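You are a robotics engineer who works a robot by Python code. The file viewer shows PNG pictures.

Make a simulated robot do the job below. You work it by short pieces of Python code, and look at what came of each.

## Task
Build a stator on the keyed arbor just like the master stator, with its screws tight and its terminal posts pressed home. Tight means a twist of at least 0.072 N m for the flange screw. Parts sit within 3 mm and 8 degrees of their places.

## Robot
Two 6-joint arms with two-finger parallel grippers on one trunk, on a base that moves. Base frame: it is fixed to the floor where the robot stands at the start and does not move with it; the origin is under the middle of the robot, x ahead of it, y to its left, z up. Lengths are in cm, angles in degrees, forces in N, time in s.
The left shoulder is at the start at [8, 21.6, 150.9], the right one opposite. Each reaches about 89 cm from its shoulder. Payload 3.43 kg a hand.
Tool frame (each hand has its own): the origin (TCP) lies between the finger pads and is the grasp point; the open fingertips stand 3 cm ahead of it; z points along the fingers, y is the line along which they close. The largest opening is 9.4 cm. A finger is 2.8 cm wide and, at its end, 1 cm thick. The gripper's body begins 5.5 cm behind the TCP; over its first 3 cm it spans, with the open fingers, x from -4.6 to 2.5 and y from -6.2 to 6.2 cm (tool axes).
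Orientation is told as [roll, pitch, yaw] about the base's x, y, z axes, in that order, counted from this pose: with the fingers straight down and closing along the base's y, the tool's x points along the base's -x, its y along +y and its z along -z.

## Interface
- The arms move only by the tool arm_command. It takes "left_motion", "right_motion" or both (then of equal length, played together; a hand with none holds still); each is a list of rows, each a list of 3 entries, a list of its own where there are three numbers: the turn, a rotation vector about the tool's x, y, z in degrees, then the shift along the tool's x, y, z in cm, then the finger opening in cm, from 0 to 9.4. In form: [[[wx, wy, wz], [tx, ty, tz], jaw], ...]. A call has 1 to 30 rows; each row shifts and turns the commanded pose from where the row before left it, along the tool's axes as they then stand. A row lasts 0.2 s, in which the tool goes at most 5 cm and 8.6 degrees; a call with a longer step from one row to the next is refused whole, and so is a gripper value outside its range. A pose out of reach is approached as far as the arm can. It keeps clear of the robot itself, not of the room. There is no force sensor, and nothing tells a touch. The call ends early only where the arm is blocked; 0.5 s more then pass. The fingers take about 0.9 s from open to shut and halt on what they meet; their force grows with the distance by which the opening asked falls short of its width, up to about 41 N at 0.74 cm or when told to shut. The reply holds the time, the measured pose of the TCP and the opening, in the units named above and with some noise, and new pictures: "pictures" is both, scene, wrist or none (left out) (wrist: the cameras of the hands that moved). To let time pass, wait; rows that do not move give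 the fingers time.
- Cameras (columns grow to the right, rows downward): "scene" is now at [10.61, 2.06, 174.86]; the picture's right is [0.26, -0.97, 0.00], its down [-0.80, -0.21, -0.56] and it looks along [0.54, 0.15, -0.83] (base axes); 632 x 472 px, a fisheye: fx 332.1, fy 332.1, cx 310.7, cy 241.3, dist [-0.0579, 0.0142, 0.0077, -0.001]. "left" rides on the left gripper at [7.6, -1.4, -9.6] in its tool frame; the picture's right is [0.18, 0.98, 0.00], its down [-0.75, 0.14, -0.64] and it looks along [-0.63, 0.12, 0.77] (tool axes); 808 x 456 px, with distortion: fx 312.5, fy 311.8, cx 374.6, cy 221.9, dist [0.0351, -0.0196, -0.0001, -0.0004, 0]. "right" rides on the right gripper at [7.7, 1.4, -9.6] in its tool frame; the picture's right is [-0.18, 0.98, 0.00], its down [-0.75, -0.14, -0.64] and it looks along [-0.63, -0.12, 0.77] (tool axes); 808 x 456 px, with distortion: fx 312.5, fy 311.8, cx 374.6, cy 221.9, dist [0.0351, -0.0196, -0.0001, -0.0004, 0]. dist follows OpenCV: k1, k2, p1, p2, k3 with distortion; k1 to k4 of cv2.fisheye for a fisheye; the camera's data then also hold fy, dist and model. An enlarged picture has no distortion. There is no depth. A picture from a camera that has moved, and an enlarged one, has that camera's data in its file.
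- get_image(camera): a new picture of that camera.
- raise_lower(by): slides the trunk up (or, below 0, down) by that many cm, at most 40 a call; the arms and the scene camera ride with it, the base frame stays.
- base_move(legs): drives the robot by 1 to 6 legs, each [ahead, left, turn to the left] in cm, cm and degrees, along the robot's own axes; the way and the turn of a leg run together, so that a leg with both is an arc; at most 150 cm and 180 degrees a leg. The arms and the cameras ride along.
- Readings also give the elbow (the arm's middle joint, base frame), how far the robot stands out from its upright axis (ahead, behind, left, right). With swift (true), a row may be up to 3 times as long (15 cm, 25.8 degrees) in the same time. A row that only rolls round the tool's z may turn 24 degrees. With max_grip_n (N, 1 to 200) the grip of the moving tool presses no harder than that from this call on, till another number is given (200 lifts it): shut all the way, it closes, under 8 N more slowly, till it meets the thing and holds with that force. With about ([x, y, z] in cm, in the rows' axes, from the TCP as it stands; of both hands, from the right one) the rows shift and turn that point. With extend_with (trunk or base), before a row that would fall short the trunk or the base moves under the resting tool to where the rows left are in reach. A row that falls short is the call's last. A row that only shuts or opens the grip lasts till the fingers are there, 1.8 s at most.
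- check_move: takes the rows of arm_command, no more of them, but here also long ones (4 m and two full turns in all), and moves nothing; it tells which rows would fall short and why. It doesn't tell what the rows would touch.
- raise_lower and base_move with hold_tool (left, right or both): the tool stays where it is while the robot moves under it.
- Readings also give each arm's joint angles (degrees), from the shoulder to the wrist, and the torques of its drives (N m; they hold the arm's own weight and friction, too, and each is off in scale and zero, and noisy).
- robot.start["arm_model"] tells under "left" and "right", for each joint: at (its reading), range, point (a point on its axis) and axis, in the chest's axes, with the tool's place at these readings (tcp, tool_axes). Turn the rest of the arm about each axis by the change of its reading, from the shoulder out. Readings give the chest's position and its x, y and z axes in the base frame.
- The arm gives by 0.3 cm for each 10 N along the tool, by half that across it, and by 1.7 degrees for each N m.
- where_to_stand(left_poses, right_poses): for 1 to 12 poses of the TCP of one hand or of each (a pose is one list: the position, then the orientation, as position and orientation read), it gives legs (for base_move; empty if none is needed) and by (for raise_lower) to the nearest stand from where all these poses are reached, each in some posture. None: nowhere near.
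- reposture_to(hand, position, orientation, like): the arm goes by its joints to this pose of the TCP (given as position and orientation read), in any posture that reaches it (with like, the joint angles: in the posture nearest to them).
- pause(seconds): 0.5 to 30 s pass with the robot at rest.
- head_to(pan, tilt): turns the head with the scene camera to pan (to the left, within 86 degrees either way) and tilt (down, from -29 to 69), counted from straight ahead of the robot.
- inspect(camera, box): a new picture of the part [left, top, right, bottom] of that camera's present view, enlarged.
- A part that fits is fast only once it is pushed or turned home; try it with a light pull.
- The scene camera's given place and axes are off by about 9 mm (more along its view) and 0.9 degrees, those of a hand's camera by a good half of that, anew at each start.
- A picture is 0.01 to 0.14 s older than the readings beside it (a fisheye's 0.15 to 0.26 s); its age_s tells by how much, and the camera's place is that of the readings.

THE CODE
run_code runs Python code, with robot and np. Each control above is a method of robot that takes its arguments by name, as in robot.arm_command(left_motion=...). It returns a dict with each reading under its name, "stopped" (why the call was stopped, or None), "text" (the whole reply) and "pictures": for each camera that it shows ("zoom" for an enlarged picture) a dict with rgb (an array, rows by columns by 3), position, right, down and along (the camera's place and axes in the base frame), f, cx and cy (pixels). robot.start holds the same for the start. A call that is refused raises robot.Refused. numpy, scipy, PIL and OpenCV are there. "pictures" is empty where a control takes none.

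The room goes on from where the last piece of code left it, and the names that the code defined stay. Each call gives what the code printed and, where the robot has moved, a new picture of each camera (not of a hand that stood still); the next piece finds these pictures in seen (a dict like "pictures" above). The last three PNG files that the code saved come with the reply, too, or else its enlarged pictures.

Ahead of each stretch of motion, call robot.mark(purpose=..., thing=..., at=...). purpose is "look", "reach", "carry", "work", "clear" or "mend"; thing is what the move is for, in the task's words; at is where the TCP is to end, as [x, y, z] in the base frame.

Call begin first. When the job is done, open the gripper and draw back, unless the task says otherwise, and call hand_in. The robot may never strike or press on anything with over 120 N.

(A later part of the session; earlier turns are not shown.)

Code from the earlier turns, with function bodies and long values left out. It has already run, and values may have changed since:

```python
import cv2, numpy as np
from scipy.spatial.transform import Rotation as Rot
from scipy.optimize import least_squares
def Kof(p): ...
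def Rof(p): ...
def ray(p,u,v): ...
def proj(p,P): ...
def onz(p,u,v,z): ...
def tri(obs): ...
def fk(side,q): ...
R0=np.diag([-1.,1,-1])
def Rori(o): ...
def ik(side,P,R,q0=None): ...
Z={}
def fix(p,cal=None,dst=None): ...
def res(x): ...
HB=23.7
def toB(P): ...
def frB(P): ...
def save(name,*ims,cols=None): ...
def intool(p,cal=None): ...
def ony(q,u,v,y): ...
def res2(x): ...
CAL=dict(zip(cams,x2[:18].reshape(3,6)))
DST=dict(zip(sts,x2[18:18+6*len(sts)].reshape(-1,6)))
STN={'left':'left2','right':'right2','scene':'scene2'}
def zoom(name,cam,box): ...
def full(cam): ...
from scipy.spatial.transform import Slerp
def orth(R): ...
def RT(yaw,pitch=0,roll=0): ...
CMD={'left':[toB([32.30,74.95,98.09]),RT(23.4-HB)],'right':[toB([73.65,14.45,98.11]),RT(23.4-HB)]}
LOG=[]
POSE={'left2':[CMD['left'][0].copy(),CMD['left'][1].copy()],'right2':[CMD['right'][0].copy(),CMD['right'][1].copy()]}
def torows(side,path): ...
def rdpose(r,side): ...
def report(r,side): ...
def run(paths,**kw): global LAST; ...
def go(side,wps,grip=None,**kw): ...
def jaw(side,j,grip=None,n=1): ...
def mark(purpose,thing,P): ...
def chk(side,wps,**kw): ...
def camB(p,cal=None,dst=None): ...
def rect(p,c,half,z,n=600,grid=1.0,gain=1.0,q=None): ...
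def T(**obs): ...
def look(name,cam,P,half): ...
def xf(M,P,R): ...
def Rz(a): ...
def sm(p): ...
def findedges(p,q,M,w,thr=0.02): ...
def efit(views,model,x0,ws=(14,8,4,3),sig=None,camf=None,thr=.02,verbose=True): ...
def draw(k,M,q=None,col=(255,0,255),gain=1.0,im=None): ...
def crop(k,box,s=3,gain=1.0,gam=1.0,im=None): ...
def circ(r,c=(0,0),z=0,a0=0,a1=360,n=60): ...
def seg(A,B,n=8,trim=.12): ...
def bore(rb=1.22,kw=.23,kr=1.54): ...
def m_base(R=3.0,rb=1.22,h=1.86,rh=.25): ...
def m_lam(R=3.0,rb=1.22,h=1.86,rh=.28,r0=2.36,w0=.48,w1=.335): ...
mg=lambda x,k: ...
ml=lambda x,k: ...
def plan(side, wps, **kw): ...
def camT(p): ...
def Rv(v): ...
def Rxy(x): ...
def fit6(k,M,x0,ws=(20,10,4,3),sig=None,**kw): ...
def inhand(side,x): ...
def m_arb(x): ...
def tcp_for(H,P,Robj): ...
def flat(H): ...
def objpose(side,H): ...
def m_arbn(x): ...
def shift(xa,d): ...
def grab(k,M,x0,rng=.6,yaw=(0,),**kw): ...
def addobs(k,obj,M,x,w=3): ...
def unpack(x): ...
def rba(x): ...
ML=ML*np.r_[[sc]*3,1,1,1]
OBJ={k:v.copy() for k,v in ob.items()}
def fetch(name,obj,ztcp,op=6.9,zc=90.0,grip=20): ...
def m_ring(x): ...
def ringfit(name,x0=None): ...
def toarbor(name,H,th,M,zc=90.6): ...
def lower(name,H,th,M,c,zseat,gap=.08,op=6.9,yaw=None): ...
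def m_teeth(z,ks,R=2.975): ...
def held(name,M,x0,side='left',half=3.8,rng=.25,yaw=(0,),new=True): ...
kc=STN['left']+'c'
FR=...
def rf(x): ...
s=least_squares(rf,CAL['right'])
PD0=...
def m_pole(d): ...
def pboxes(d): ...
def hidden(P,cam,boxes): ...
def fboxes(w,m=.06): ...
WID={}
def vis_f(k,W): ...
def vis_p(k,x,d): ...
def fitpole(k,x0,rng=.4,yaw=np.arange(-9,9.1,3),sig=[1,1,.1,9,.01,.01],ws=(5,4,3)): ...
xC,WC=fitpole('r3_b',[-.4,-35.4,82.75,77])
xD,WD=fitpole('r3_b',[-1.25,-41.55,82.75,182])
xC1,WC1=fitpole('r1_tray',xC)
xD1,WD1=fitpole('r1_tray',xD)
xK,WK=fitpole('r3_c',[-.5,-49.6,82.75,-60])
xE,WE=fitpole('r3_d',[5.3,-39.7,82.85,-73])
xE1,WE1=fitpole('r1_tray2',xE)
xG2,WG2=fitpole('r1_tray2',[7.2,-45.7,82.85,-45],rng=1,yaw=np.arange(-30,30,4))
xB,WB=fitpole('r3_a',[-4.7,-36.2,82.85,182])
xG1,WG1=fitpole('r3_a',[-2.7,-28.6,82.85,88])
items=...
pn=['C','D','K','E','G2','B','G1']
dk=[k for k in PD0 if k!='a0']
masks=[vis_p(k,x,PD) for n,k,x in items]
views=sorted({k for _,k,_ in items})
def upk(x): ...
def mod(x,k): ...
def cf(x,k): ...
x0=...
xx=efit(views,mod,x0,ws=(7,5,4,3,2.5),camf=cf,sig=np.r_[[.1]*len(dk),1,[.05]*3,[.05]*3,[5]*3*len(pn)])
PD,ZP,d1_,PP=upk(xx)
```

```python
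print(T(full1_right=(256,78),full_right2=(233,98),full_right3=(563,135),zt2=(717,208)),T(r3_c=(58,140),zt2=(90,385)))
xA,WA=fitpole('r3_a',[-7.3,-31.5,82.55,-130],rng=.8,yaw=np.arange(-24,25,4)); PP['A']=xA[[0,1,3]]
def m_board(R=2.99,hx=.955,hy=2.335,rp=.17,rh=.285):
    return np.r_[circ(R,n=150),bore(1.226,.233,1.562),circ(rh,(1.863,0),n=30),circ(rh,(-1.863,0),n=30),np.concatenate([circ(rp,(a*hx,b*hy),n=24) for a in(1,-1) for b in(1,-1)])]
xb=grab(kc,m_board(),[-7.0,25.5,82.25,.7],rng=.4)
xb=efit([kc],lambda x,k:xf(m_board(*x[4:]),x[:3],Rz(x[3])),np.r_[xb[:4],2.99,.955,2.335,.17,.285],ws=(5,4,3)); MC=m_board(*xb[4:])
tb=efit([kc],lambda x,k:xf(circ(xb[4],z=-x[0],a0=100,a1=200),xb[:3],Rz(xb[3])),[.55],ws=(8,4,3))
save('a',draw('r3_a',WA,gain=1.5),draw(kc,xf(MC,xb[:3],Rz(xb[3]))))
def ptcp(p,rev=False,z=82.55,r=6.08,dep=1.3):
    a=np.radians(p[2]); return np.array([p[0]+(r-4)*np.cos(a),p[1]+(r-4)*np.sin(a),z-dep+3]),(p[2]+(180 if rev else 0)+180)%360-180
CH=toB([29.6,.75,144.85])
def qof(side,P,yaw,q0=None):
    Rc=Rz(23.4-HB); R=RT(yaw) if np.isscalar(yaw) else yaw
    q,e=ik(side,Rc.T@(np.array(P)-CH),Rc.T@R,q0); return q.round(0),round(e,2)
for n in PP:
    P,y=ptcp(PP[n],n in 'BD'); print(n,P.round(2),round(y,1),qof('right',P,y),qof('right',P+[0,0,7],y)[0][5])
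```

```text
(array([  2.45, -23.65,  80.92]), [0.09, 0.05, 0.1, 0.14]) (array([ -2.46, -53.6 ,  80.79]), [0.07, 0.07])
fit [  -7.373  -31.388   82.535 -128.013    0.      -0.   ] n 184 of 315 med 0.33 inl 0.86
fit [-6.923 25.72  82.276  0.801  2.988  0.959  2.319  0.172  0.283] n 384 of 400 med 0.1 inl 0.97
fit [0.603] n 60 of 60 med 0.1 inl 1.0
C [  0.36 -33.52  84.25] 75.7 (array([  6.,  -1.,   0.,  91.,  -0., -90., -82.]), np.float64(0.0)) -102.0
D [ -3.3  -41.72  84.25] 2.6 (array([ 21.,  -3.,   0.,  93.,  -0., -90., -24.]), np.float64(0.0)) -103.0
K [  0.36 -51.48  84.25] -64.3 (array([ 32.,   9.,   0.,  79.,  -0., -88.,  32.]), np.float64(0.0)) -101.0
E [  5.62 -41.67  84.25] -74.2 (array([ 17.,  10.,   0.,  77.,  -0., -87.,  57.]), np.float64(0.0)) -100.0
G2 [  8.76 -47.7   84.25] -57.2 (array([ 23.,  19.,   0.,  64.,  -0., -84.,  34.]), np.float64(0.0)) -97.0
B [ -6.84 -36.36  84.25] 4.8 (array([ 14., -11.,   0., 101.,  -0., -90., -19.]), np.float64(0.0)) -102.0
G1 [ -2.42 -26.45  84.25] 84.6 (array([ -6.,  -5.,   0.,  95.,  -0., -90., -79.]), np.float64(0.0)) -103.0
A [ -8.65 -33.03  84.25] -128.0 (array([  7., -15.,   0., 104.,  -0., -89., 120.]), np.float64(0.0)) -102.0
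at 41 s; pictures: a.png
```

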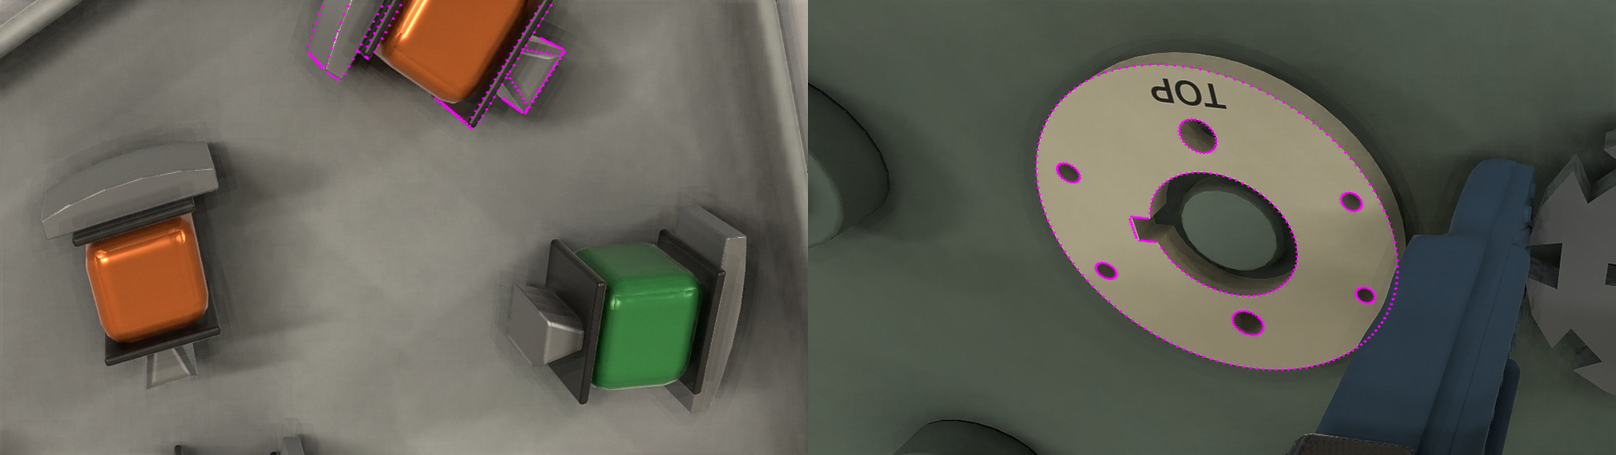

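```python
c=CMD['left'][0]; OBJ['board']=xb[:4].copy()
wl=[((c[0],c[1],90.6),),((xb[0],xb[1],89.0),xb[3],6.9)]
P,y=ptcp(PP['E'],dep=1.15)
wr=[(P+[0,0,2.6],y,3.5)]
mark('reach','copper coil pole',P)
pl,pr=plan('left',wl,blend=3),plan('right',wr,w=8)
run({'left':pl,'right':pr})
def seepole(p,z=82.55,rng=.4,yaw=np.arange(-4,4.1,2),sig=[1,1,1,9,.01,.01]):
    k=STN['right']+'p'; look(k,'right',(p[0],p[1],z-.6),2.3); x,W=fitpole(k,[p[0],p[1],z,p[2]],rng=rng,yaw=yaw,sig=sig,ws=(5,4,3,2.5)); save('p',draw(k,W,gain=1.4)); return x
x=seepole(PP['E'])
```

```text
left left25 t 44.0 cmd [-6.92 25.72 89.  ] err [ 0.14 -0.03 -0.14] [-0.2 -0.   0.1] w 6.87 q [24.6, -9.2, 0.0, 107.4, 0.1, -98.4, -23.4] tq [-0.87, 5.14, -0.49, 6.12, 0.0, -0.12, 0.14] chest 144.89  
right right4 t 44.0 cmd [  5.62 -41.67  87.  ] err [ 0.1  -0.07 -0.05] [ 0.1  0.3 -0.2] w 3.5 q [16.6, 9.8, 0.0, 82.8, -0.1, -92.9, 57.5] tq [-0.2, 8.0, -0.25, 6.65, -0.02, 0.02, -0.09] chest 144.89  
fit [  4.903 -39.631  82.552 -73.85    0.      0.   ] n 251 of 312 med 0.58 inl 0.71
at 44 s; pictures: scene, right, left, p.png
```

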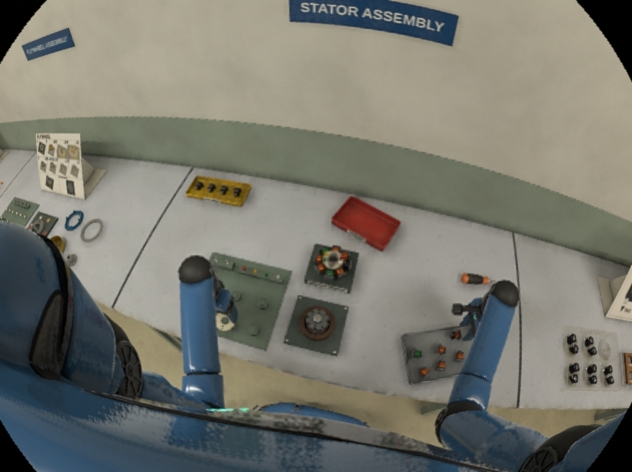

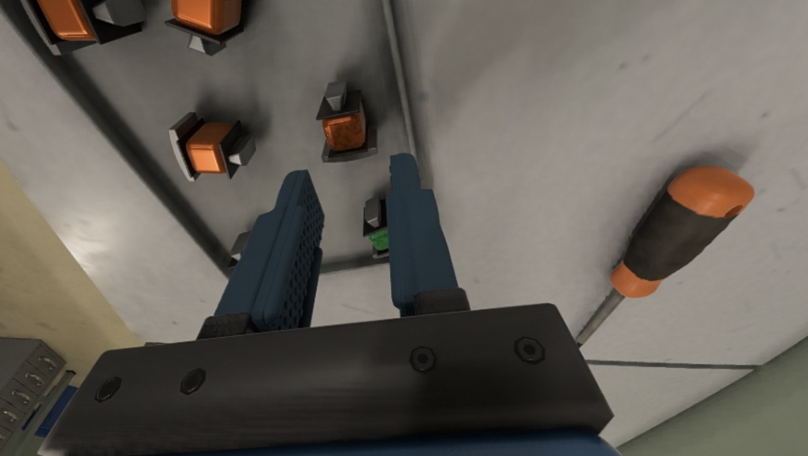

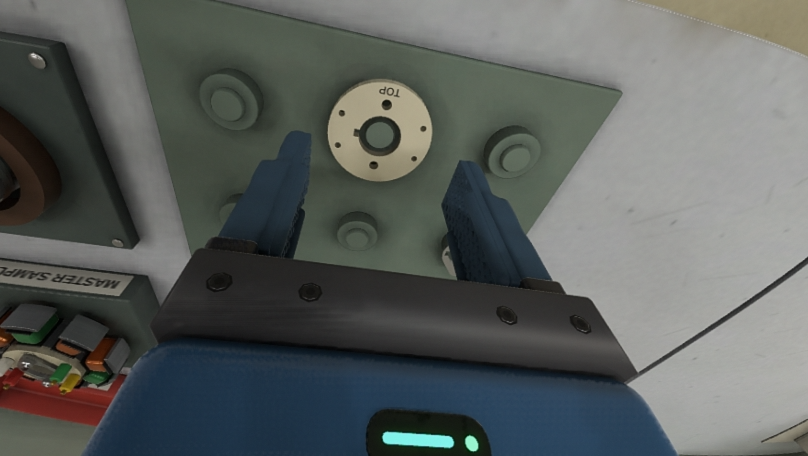

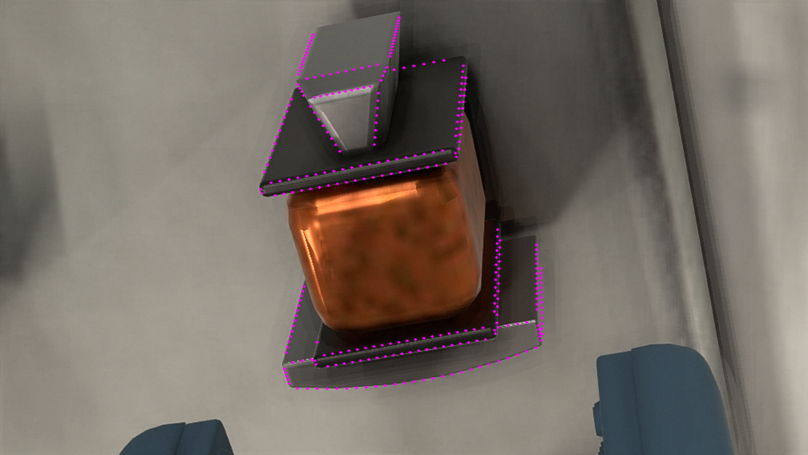

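```python
zoom('r4_sd','right',[570,150,790,360]); zoom('r4_fa','right',[220,150,380,310]); zoom('r4_fb','right',[330,130,490,290]); look('r4_D','right',(-1.22,-41.63,82),2.3)
def pick(x,rev=False,dep=1.15,r=6.08):
    P,y=ptcp([x[0],x[1],x[3]],rev,x[2],r=r,dep=dep)
    go('right',[(P+[0,0,1.7],y),(P,y)],v=1.2,blend=.3)
    jaw('right',0,grip=35)
    return heldpole(x)
def heldpole(x0,rng=.2,yaw=np.arange(-4,4.1,2)):
    k=STN['right']+'h'; look(k,'right',(x0[0],x0[1],x0[2]-.6),2.2); x,W=fitpole(k,x0,rng=rng,yaw=yaw,sig=[1,1,1,9,3,3],ws=(5,4,3,2.5)); save('h',draw(k,W,gain=1.4))
    H=inhand('right',x); print('in hand',H[0],np.degrees(Rot.from_matrix(R0@H[1]).as_rotvec())); return H
H=pick(x)
```

```text
right right5 t 45.3 cmd [  5.48 -41.63  84.4 ] err [-0.09 -0.12 -0.03] [-0.   0.1 -0.1] w 3.5 q [16.8, 9.9, 0.0, 78.0, 0.1, -87.9, 56.8] tq [-0.44, 8.16, -0.42, 5.96, -0.03, 0.15, 0.01] chest 144.89  
right right6 t 46.3 cmd [  5.48 -41.63  84.4 ] err [-0.07 -0.13 -0.01] [-0.   0.1 -0.1] w 2.6 q [16.7, 9.9, 0.0, 78.0, 0.1, -88.0, 56.9] tq [0.14, 8.34, -0.53, 6.43, -0.08, -0.05, 0.01] chest 144.89  
fit [  4.883 -39.588  82.612 -74.707   0.4     0.032] n 200 of 258 med 0.44 inl 0.86
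in hand [ 2.127 -0.007  1.791] [ 0.078  0.393 -0.857]
at 46 s; pictures: scene, right, h.png
```

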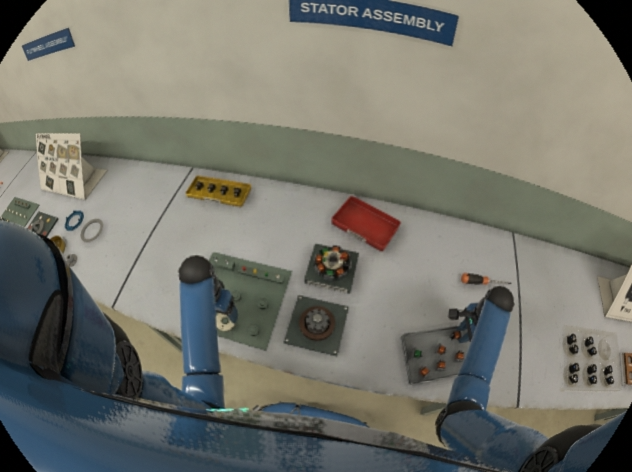

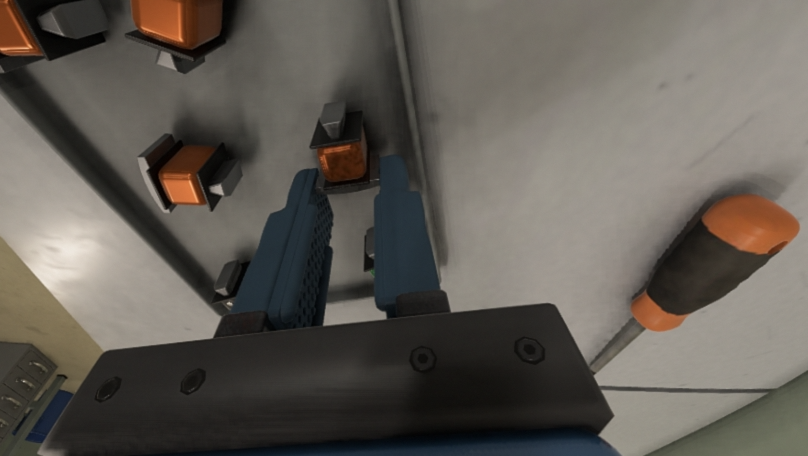

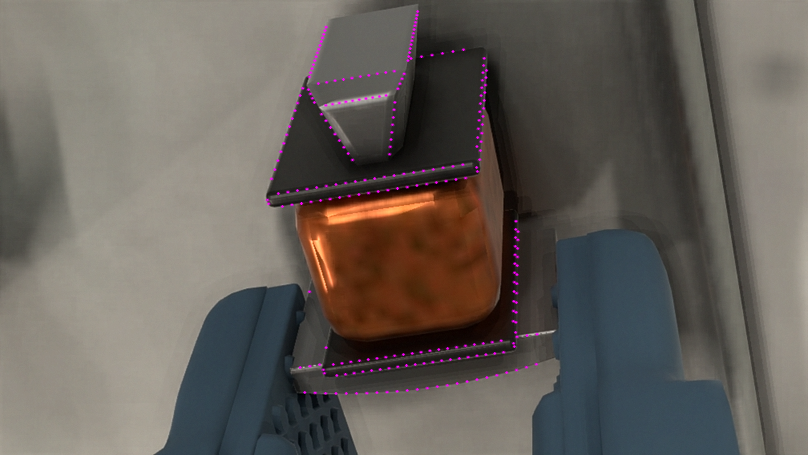

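```python
STK=np.array([-.3,.6,84.95,.5])   # stack top as the right hand sees it
def ptarget(S,phi,h,dr=0.0):
    a=np.radians(S[3]+phi); return np.array([S[0]+(4+dr)*np.cos(a),S[1]+(4+dr)*np.sin(a),S[2]+h]),Rz(S[3]+phi)
def yawof(R): return np.degrees(np.arctan2(-R[1,0],-R[0,0]))
def carry(H,phi,name,zc=91.0,via=None):
    Pt,Rt=ptarget(STK,phi,2.85); P,R=tcp_for(flat(H),Pt,Rt); c=CMD['right'][0]; R1=CMD['right'][1]
    mark('carry',name+' into its slot',P-[0,0,2.85])
    w=[((c[0],c[1],c[2]+3.2),R1)]
    w+=[((c[0]+(P[0]-c[0])*.35,c[1]+(P[1]-c[1])*.35,zc),RT(via) if via is not None else Slerp([0,1],Rot.from_matrix([R1,R]))(.35).as_matrix()),((P[0],P[1]-1,zc+.2),R),(P,R)]
    go('right',w,blend=3,w=8.3)
PLACED=[]
def seestack(H=None,S=None):
    S=STK if S is None else S
    k=STN['right']+'s'; look(k,'right',S[:3],3.7); q=camB(Z[k]); W=xf(ML,S[:3],Rz(S[3]))
    m=vis_f(k,W)&~hidden(W[:,:3],q['position'],[(np.r_[S[:2]-1.1,S[2]-1],np.r_[S[:2]+1.1,S[2]+1.1])])&(np.linalg.norm(ML[:,:2],axis=1)>1.58)
    if H is not None:
        x=objpose('right',H);R=Rxy(x);m&=~hidden((W[:,:3]-x[:3])@R,(q['position']-x[:3])@R,pboxes(PD))
    for ph in PLACED:
        a=np.degrees(np.arctan2(ML[:,1],ML[:,0]));r=np.linalg.norm(ML[:,:2],axis=1);m&=~((abs((a-ph+180)%360-180)<20)&(r>2.3))
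    M=ML[m]; x=fit6(k,M,grab(k,M,S,rng=.35),ws=(4,3,2.5),sig=[1,1,1,3,.3,.3]); save('s',draw(k,xf(M,x[:3],Rxy(x)),gain=1.5)); return x
carry(H,0,'copper coil pole')
H=heldpole(objpose('right',H),rng=.1,yaw=(0,)); S=seestack(H)
```

```text
right right7 t 49.6 cmd [ 5.83  0.69 89.59] err [0.06 0.05 0.06] [-0.1 -0.3 -0.1] w 2.6 q [-37.5, 24.5, 0.0, 66.2, -0.2, -90.7, 36.0] tq [0.21, 11.39, -0.22, 6.43, -0.02, 0.16, -0.05] chest 144.89  
fit [ 3.703  0.642 87.798  0.859 -0.213  0.316] n 210 of 258 med 0.35 inl 0.81
in hand [2.123 0.    1.793] [-0.207  0.32  -0.498]
fit [-0.226  0.629 84.873  0.658 -0.039  0.059] n 204 of 280 med 0.12 inl 0.98
at 50 s; pictures: scene, right, h.png, s.png
```

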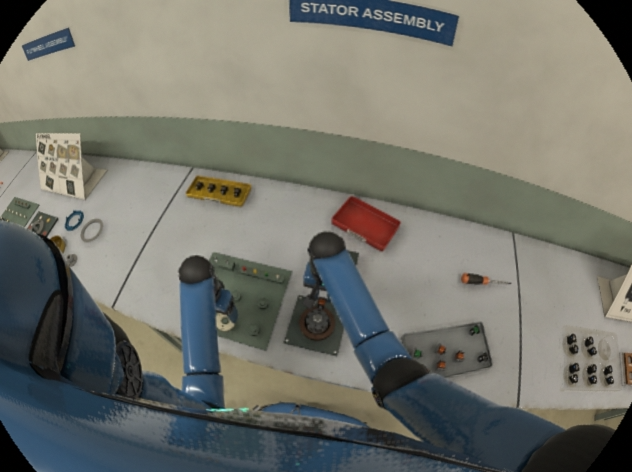

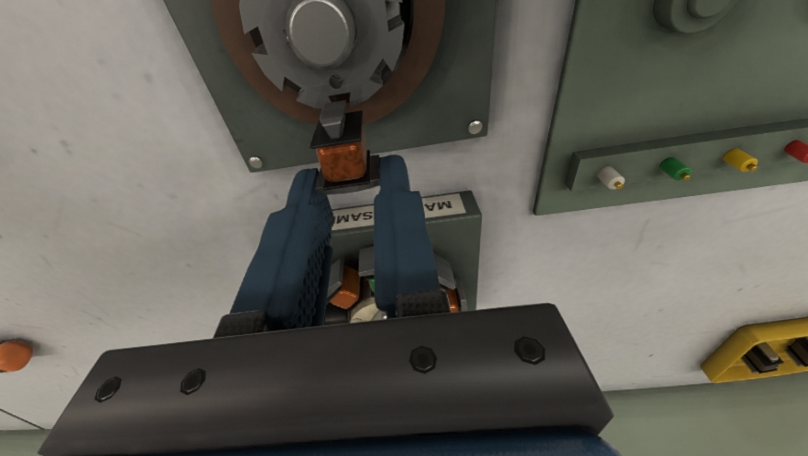

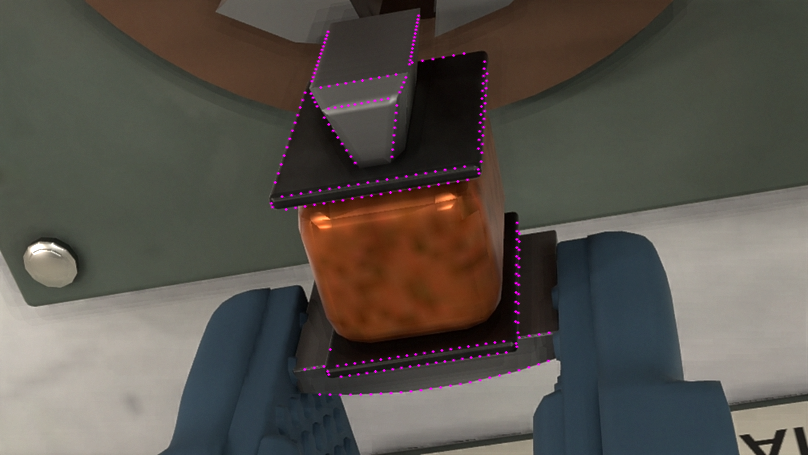

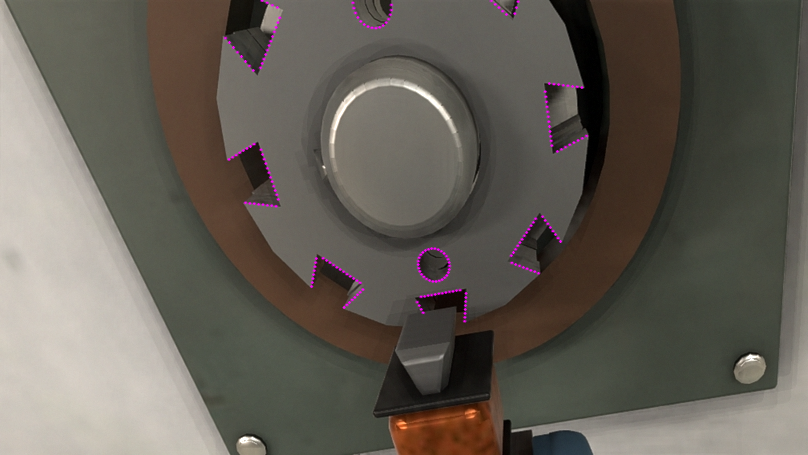

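```python
def ins(H,S,phi,hs,dr=.02,v=.5):
    w=[tcp_for(flat(H),*ptarget(S,phi,h,dr)) for h in hs]; go('right',w,v=v,blend=.05)
def relpole(H,S,phi):
    x=objpose('right',H); Pt,Rt=ptarget(S,phi,0); e=Rt.T@(x[:3]-Pt); print('pole vs slot: radial,tangential,height',e.round(3),'yaw',round((x[3]-S[3]-phi+180)%360-180,2),'tilt',x[4:].round(2)); return e
ins(H,S,0,(2.55,1.35))
H2=heldpole(objpose('right',H),rng=.1,yaw=(0,)); S2=seestack(H2,S); relpole(H2,S2,0)
```

```text
right right8 t 51.1 cmd [ 5.92  0.72 88.02] err [ 0.16 -0.04 -0.18] [-0.1 -0.3  0.1] w 2.6 q [-37.4, 25.2, 0.0, 62.2, -0.2, -87.3, 35.9] tq [0.16, 11.2, -0.44, 6.66, -0.09, 0.11, -0.06] chest 144.89  
fit [ 3.789  0.677 86.231  0.733 -0.081  0.342] n 197 of 258 med 0.38 inl 0.79
in hand [2.128 0.002 1.786] [-0.076  0.343 -0.423]
fit [-0.249  0.653 84.964  0.177 -0.095  0.136] n 192 of 277 med 0.15 inl 0.98
pole vs slot: radial,tangential,height [0.039 0.011 1.267] yaw 0.56 tilt [-0.08  0.34]
at 51 s; pictures: scene, right, h.png, s.png
```

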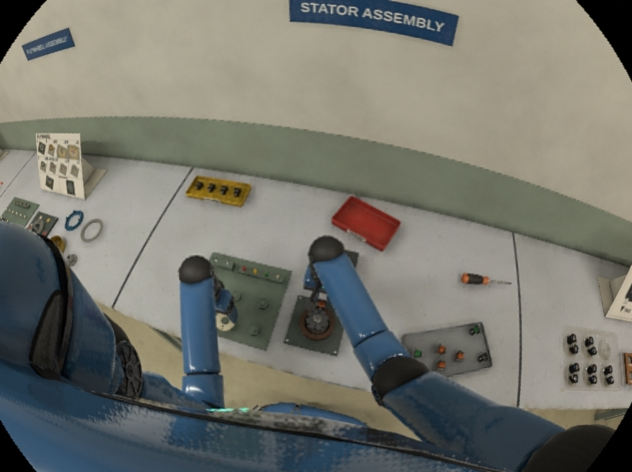

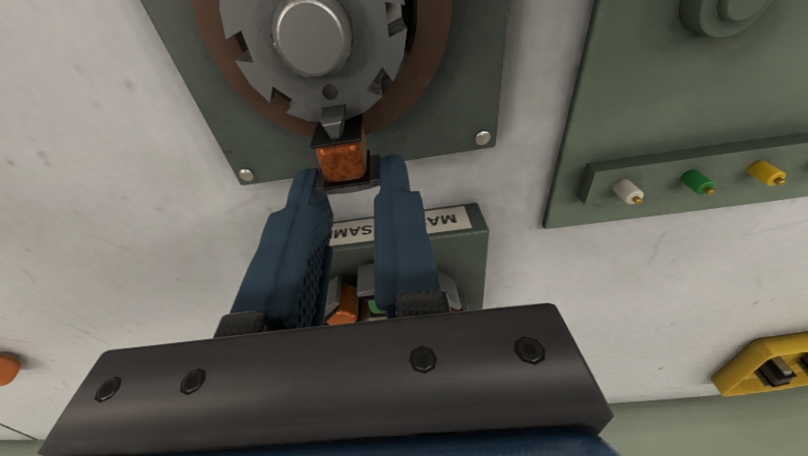

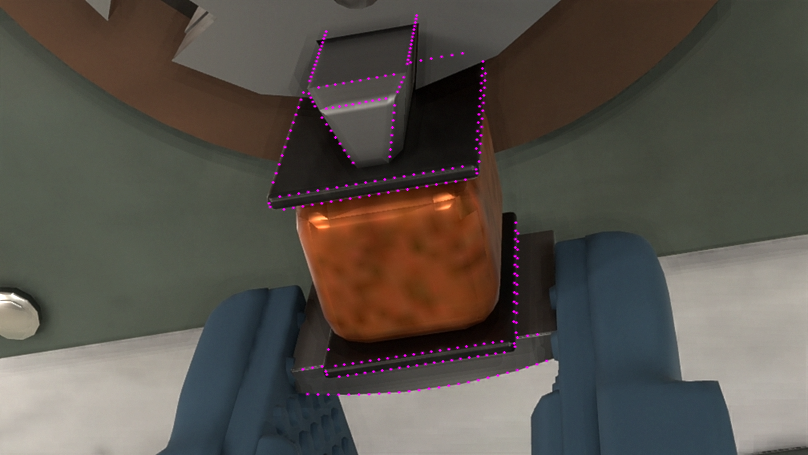

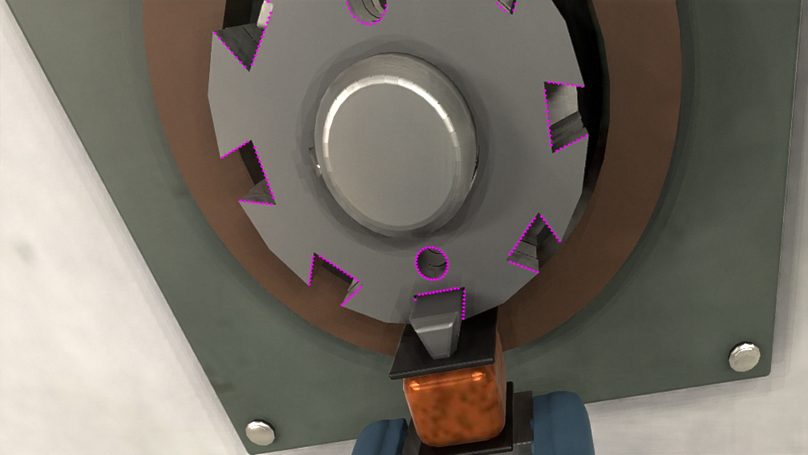

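```python
S3=S.copy(); S3[2]=84.94; S3[1]+=.015
ins(H,S3,0,(-.12,),dr=.0,v=.5)
H2=heldpole(objpose('right',H),rng=.1,yaw=(0,)); S2=seestack(H2,S); relpole(H2,S2,0)
```

```text
right right9 t 52.4 cmd [ 5.9   0.73 86.61] err [ 0.14 -0.12 -0.  ] [-0.1 -0.3  0.1] w 2.6 q [-37.4, 25.7, 0.0, 59.0, -0.2, -84.6, 35.9] tq [-0.3, 10.76, -0.66, 6.02, 0.0, 0.07, 0.0] chest 144.89  
fit [ 3.75   0.701 84.863  0.5   -0.422  0.674] n 177 of 258 med 0.37 inl 0.74
in hand [2.146 0.012 1.75 ] [-0.412  0.68  -0.655]
fit [-0.286  0.686 84.859  0.27  -0.088  0.155] n 203 of 284 med 0.14 inl 0.99
pole vs slot: radial,tangential,height [ 0.036 -0.004  0.004] yaw 0.23 tilt [-0.42  0.67]
at 52 s; pictures: scene, right, h.png, s.png
```

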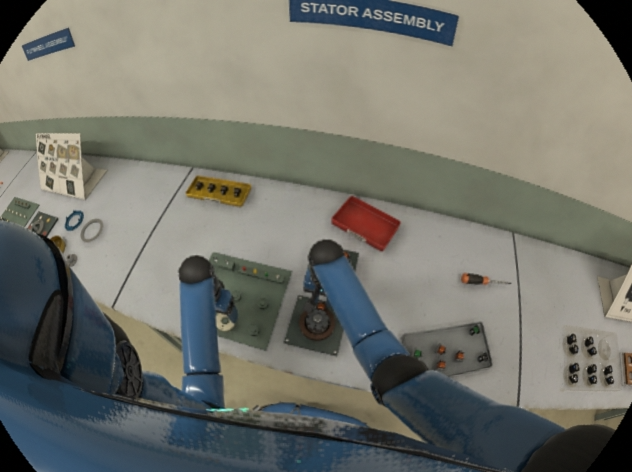

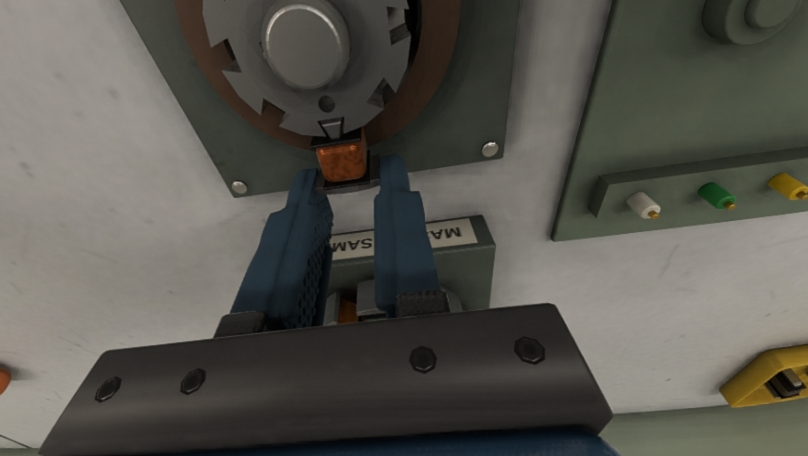

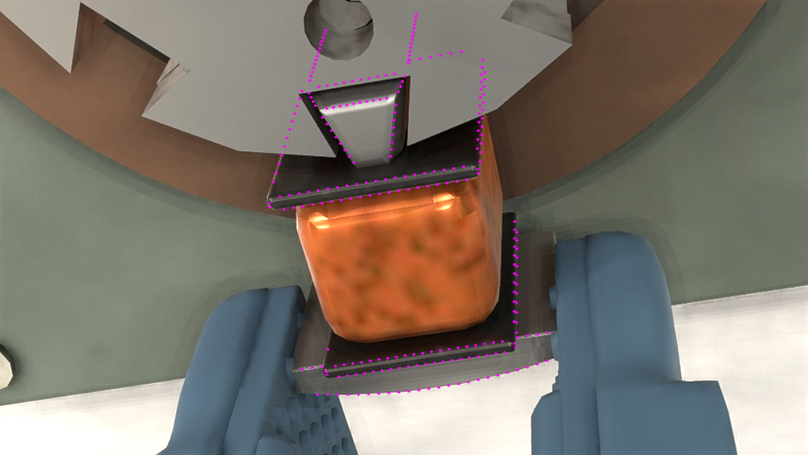

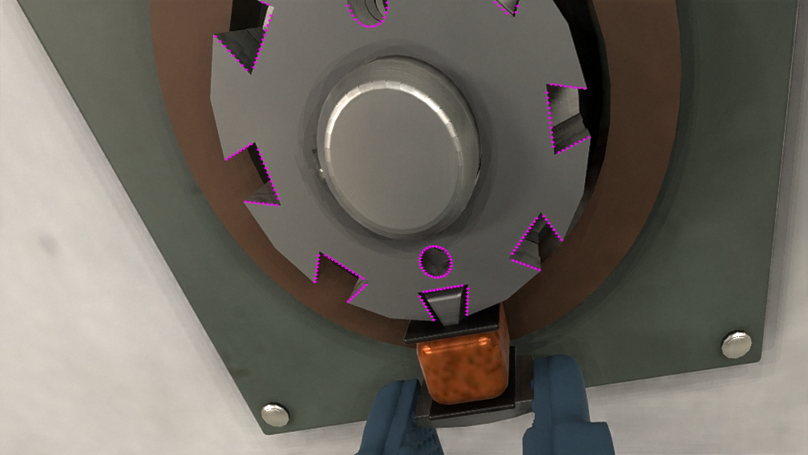

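```python
def seatedpole(S,phi,h=0,tag='h',sig=[1,1,1,9,1,1]):
    Pt,Rt=ptarget(S,phi,h,.03); x0=np.r_[Pt,S[3]+phi,0,0]; k=STN['right']+tag; look(k,'right',Pt-[0,0,.6],2.2)
    M=m_pole(PD); m=vis_p(k,x0,PD)&~((M[:,2]+h<-.05)&(M[:,0]<-.7)); M=M[m]
    x=fit6(k,M,grab(k,M,x0,rng=.12),ws=(5,4,3,2.5),sig=sig); save('h',draw(k,xf(M,x[:3],Rxy(x)),gain=1.4))
    Pt,Rt=ptarget(S,phi,0); e=Rt.T@(x[:3]-Pt); print('pole vs slot: radial,tangential,height',e.round(3),'yaw',round((x[3]-S[3]-phi+180)%360-180,2),'tilt',x[4:].round(2)); return e
def release(H,S,phi,name):
    mark('clear',name,CMD['right'][0]+[0,0,4]); jaw('right',3.15)
    S2=seestack(H,S); e=seatedpole(S2,phi); PLACED.append(phi); return S2,e
def topole(n,name,rev=False,zc=90.6,via=None):
    P,y=ptcp(PP[n],rev,dep=1.15); c=CMD['right'][0]; R1=CMD['right'][1]; R=RT(y)
    mark('reach',name,P)
    mid=RT(via) if via is not None else Slerp([0,1],Rot.from_matrix([R1,R]))(.6).as_matrix()
    go('right',[((c[0],c[1],zc),R1),((c[0]+(P[0]-c[0])*.6,c[1]+(P[1]-c[1])*.6,zc),mid,3.5),(P+[0,0,2.6],R)],blend=3,w=8.3)
    return seepole(PP[n])
S2,e=release(H,S2,0,'copper coil pole'); STK=np.array([-.25,.65,84.9,.3])
if abs(e[2])<.1: x=topole('G2','green coil pole')
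```

```text
right right10 t 53.2 cmd [ 5.9   0.73 86.61] err [ 0.16 -0.12 -0.04] [-0.1 -0.2  0.1] w 3.12 q [-37.4, 25.7, 0.0, 58.8, -0.1, -84.5, 35.9] tq [-0.23, 11.02, -0.2, 6.35, -0.13, 0.07, 0.0] chest 144.88  
fit [-0.307  0.676 84.894  0.265 -0.121  0.214] n 204 of 284 med 0.13 inl 0.98
fit [ 3.714  0.686 84.921  0.253 -0.183  0.82 ] n 189 of 224 med 0.38 inl 0.78
pole vs slot: radial,tangential,height [ 0.021 -0.009  0.027] yaw -0.01 tilt [-0.18  0.82]
right right11 t 56.9 cmd [  8.76 -47.7   87.  ] err [-0.19 -0.02  0.02] [-0.1  0.1 -0. ] w 3.5 q [22.6, 18.1, 0.0, 71.4, 0.0, -89.4, 34.3] tq [0.12, 9.57, -0.18, 6.52, 0.04, -0.11, -0.08] chest 144.89  
fit [  7.653 -45.904  82.54  -57.322   0.      0.   ] n 262 of 313 med 0.66 inl 0.66
at 57 s; pictures: scene, right, s.png, h.png, p.png
```

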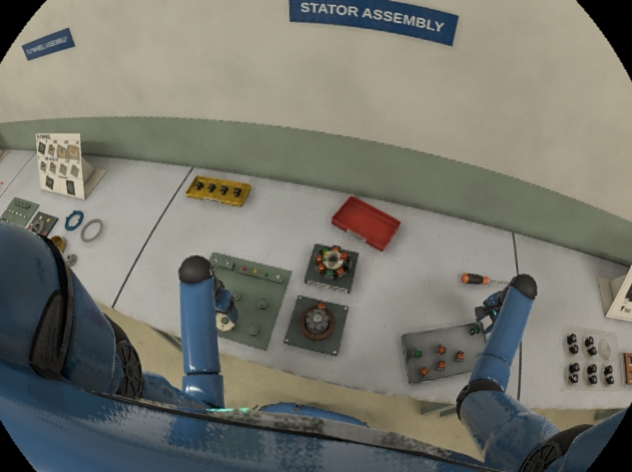

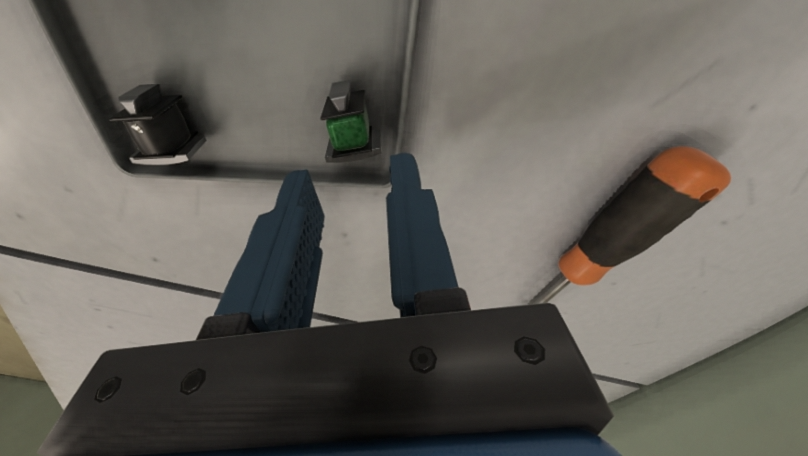

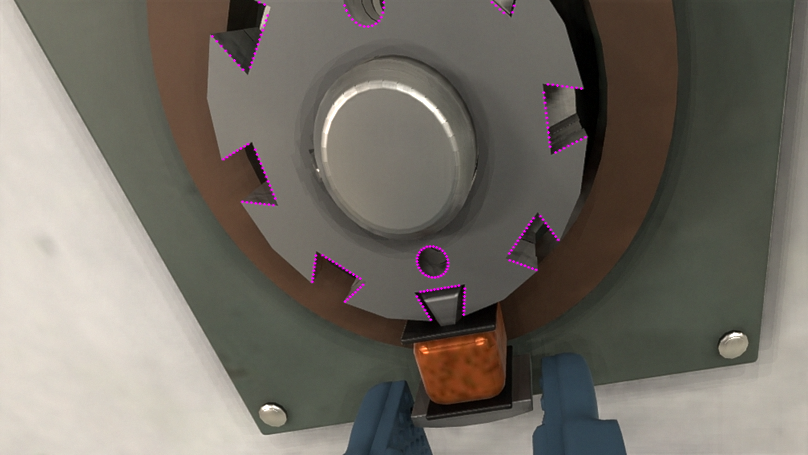

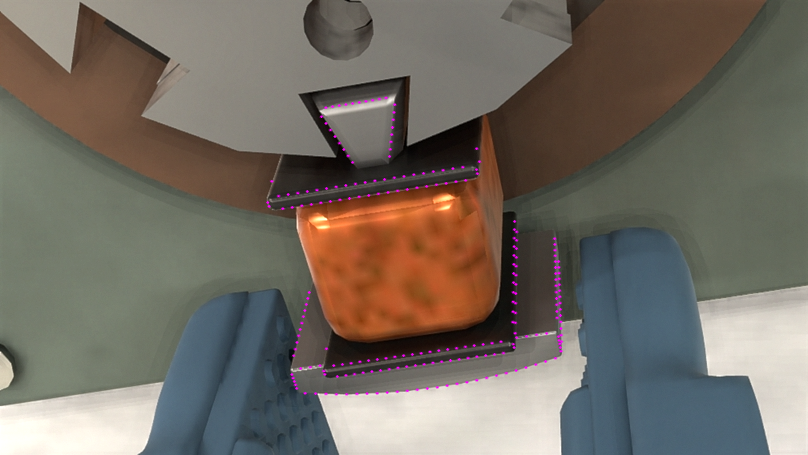

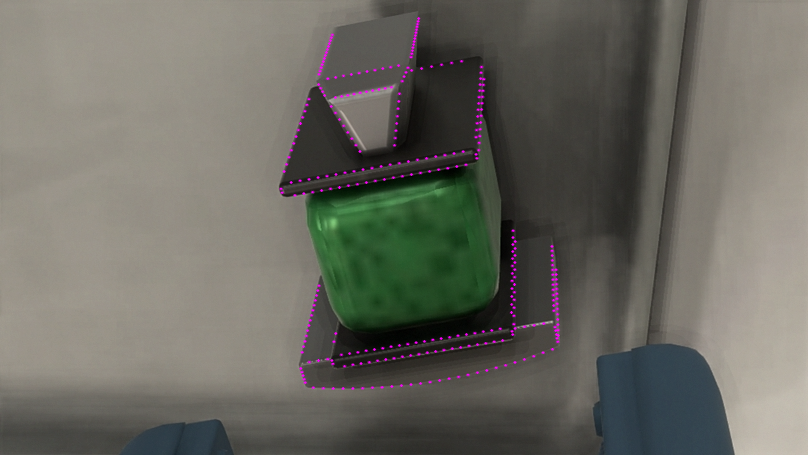

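```python
zoom('r11_sd','right',[515,130,750,320]); look('r11_K','right',(-.54,-49.6,82),2.3)
H=pick(x)
carry(H,45,'green coil pole')
H=heldpole(objpose('right',H),rng=.1,yaw=(0,)); S=seestack(H); relpole(H,S,45)
```

```text
right right12 t 58.2 cmd [  8.78 -47.65  84.39] err [ 0.07 -0.14  0.03] [-0.1  0.2  0.1] w 3.5 q [22.4, 19.2, 0.0, 64.9, -0.1, -84.2, 34.4] tq [0.41, 9.8, -0.6, 6.25, -0.08, 0.06, -0.06] chest 144.89  
right right13 t 59.3 cmd [  8.78 -47.65  84.39] err [ 0.1  -0.16  0.01] [-0.1  0.2  0.1] w 2.6 q [22.4, 19.4, 0.0, 64.7, -0.1, -84.1, 34.4] tq [-0.02, 10.42, -0.3, 5.72, 0.02, 0.14, -0.05] chest 144.89  
fit [  7.533 -45.796  82.572 -56.078   0.203   0.428] n 216 of 261 med 0.47 inl 0.72
in hand [ 2.236 -0.043  1.818] [-0.246  0.405  1.244]
right right14 t 63.1 cmd [ 4.14  5.08 89.57] err [0.12 0.14 0.09] [ 0.1  0.3 -0.4] w 2.6 q [-42.4, 27.8, 0.0, 61.0, 0.2, -88.8, -1.7] tq [0.01, 11.88, -0.39, 6.49, -0.03, -0.12, -0.01] chest 144.89  
fit [ 2.581  3.499 87.711 45.777 -0.479  0.087] n 221 of 261 med 0.4 inl 0.79
in hand [ 2.219 -0.051  1.856] [-0.277  0.4    1.72 ]
fit [-0.237  0.623 84.871  0.661 -0.058 -0.06 ] n 167 of 252 med 0.14 inl 0.96
pole vs slot: radial,tangential,height [ 0.026 -0.006  2.841] yaw 0.12 tilt [-0.48  0.09]
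at 63 s; pictures: scene, right, h.png, s.png
```

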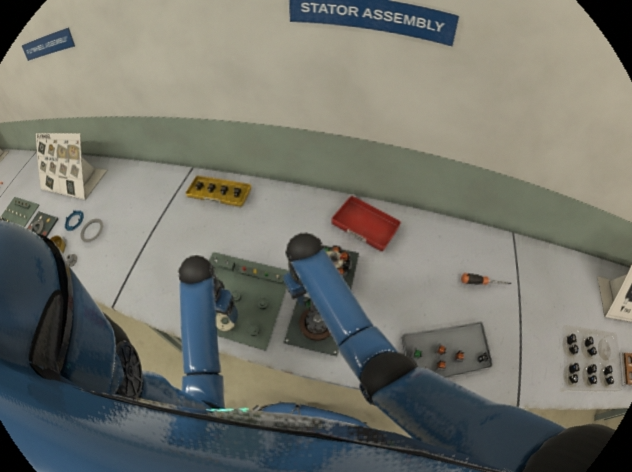

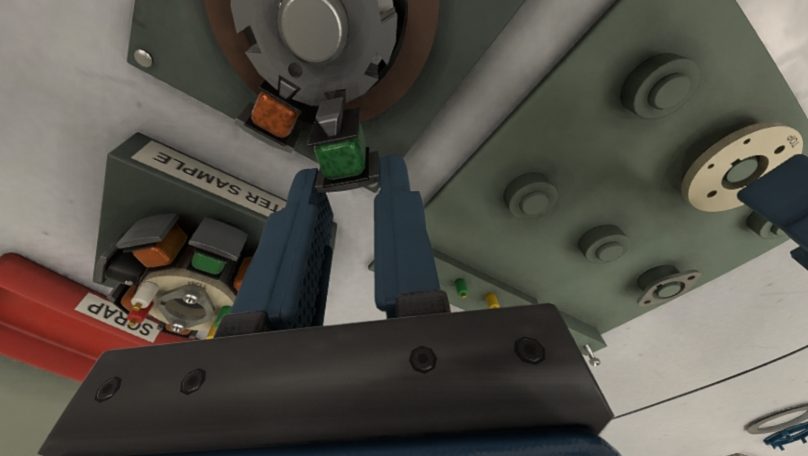

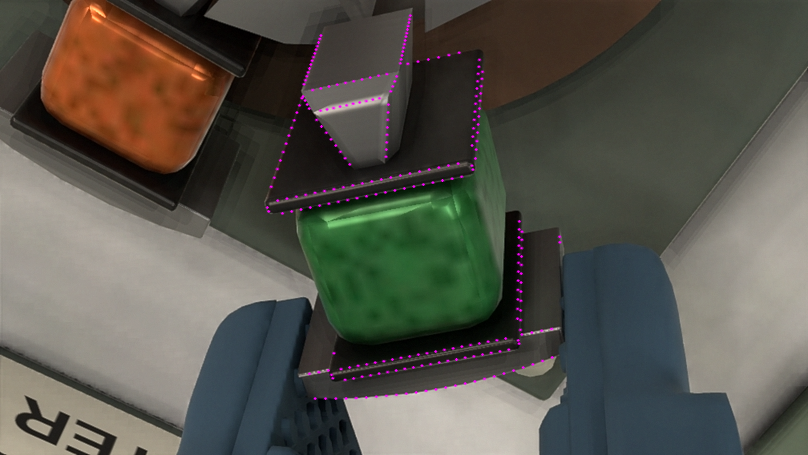

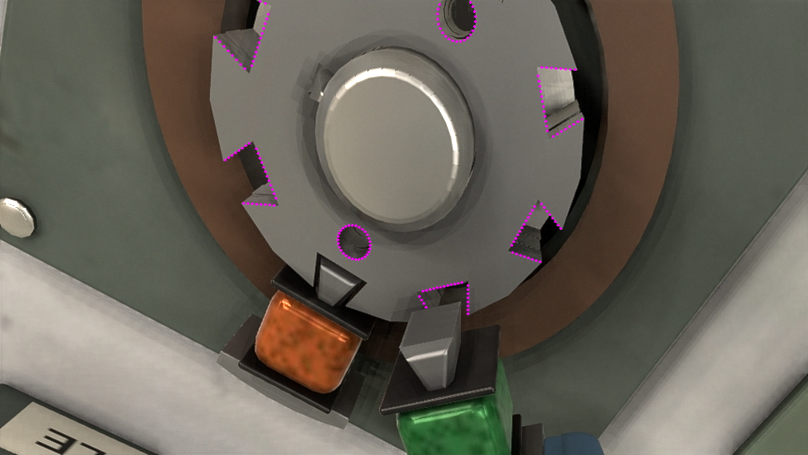

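```python
def seat(H,S,phi,name):
    ins(H,S,phi,(2.55,1.35),dr=.025)
    S2=seestack(H,S); e=seatedpole(S2,phi,1.3); ex=relpole(H,S2,phi)
    if abs(e[2]-1.33)>.2 or np.abs(e-ex).max()>.1: print('CHECK');return None
    S3=S.copy(); S3[:2]+=.5*(S2[:2]-S[:2]); S3[2]=.5*(S[2]+S2[2])
    ins(H,S3,phi,(-.12,),dr=.025)
    S2=seestack(H,S); e=seatedpole(S2,phi)
    if e[2]>.09: print('NOT HOME');return None
    S2,e=release(H,S2,phi,name); return e
e=seat(H,S,45,'green coil pole')
```

```text
right right15 t 64.8 cmd [ 4.14  5.08 88.08] err [ 0.1  -0.06  0.02] [ 0.1  0.1 -0.2] w 2.6 q [-42.4, 28.1, 0.0, 57.7, 0.1, -85.8, -1.7] tq [0.02, 11.05, -0.23, 5.84, -0.03, -0.56, -0.04] chest 144.89  
fit [-0.235  0.65  84.908  0.463 -0.174 -0.096] n 178 of 249 med 0.19 inl 0.99
fit [ 2.556  3.494 86.26  45.582 -0.393  0.398] n 197 of 234 med 0.48 inl 0.8
pole vs slot: radial,tangential,height [-0.015  0.005  1.352] yaw 0.12 tilt [-0.39  0.4 ]
pole vs slot: radial,tangential,height [ 0.004 -0.003  1.312] yaw 0.2 tilt [-0.48  0.09]
right right16 t 66.1 cmd [ 4.14  5.09 86.63] err [ 0.01 -0.01  0.06] [ 0.1  0.2 -0.2] w 2.6 q [-42.4, 28.8, 0.0, 53.9, 0.1, -82.8, -1.6] tq [-0.74, 10.78, -0.48, 5.08, -0.01, -0.47, -0.02] chest 144.89  
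fit [-0.229  0.659 84.812  0.521 -0.191 -0.088] n 191 of 256 med 0.15 inl 0.95
fit [ 2.573  3.516 84.78  45.603 -0.301  0.054] n 153 of 175 med 0.46 inl 0.82
pole vs slot: radial,tangential,height [ 0.001  0.002 -0.032] yaw 0.08 tilt [-0.3   0.05]
right right17 t 67.2 cmd [ 4.14  5.09 86.63] err [-0.05 -0.1  -0.08] [-0.2  0.1 -0.3] w 3.32 q [-42.5, 28.7, 0.0, 53.8, 0.0, -82.7, -1.6] tq [-0.27, 12.42, -0.34, 5.66, -0.09, 0.11, 0.0] chest 144.89  
fit [-0.104  0.699 84.949  0.48  -0.264 -0.131] n 197 of 256 med 0.14 inl 0.95
fit [ 2.653  3.539 85.005 45.282 -0.837  0.198] n 198 of 223 med 0.35 inl 0.79
pole vs slot: radial,tangential,height [-0.042  0.025  0.056] yaw -0.2 tilt [-0.84  0.2 ]
at 67 s; pictures: scene, right, s.png, h.png
```

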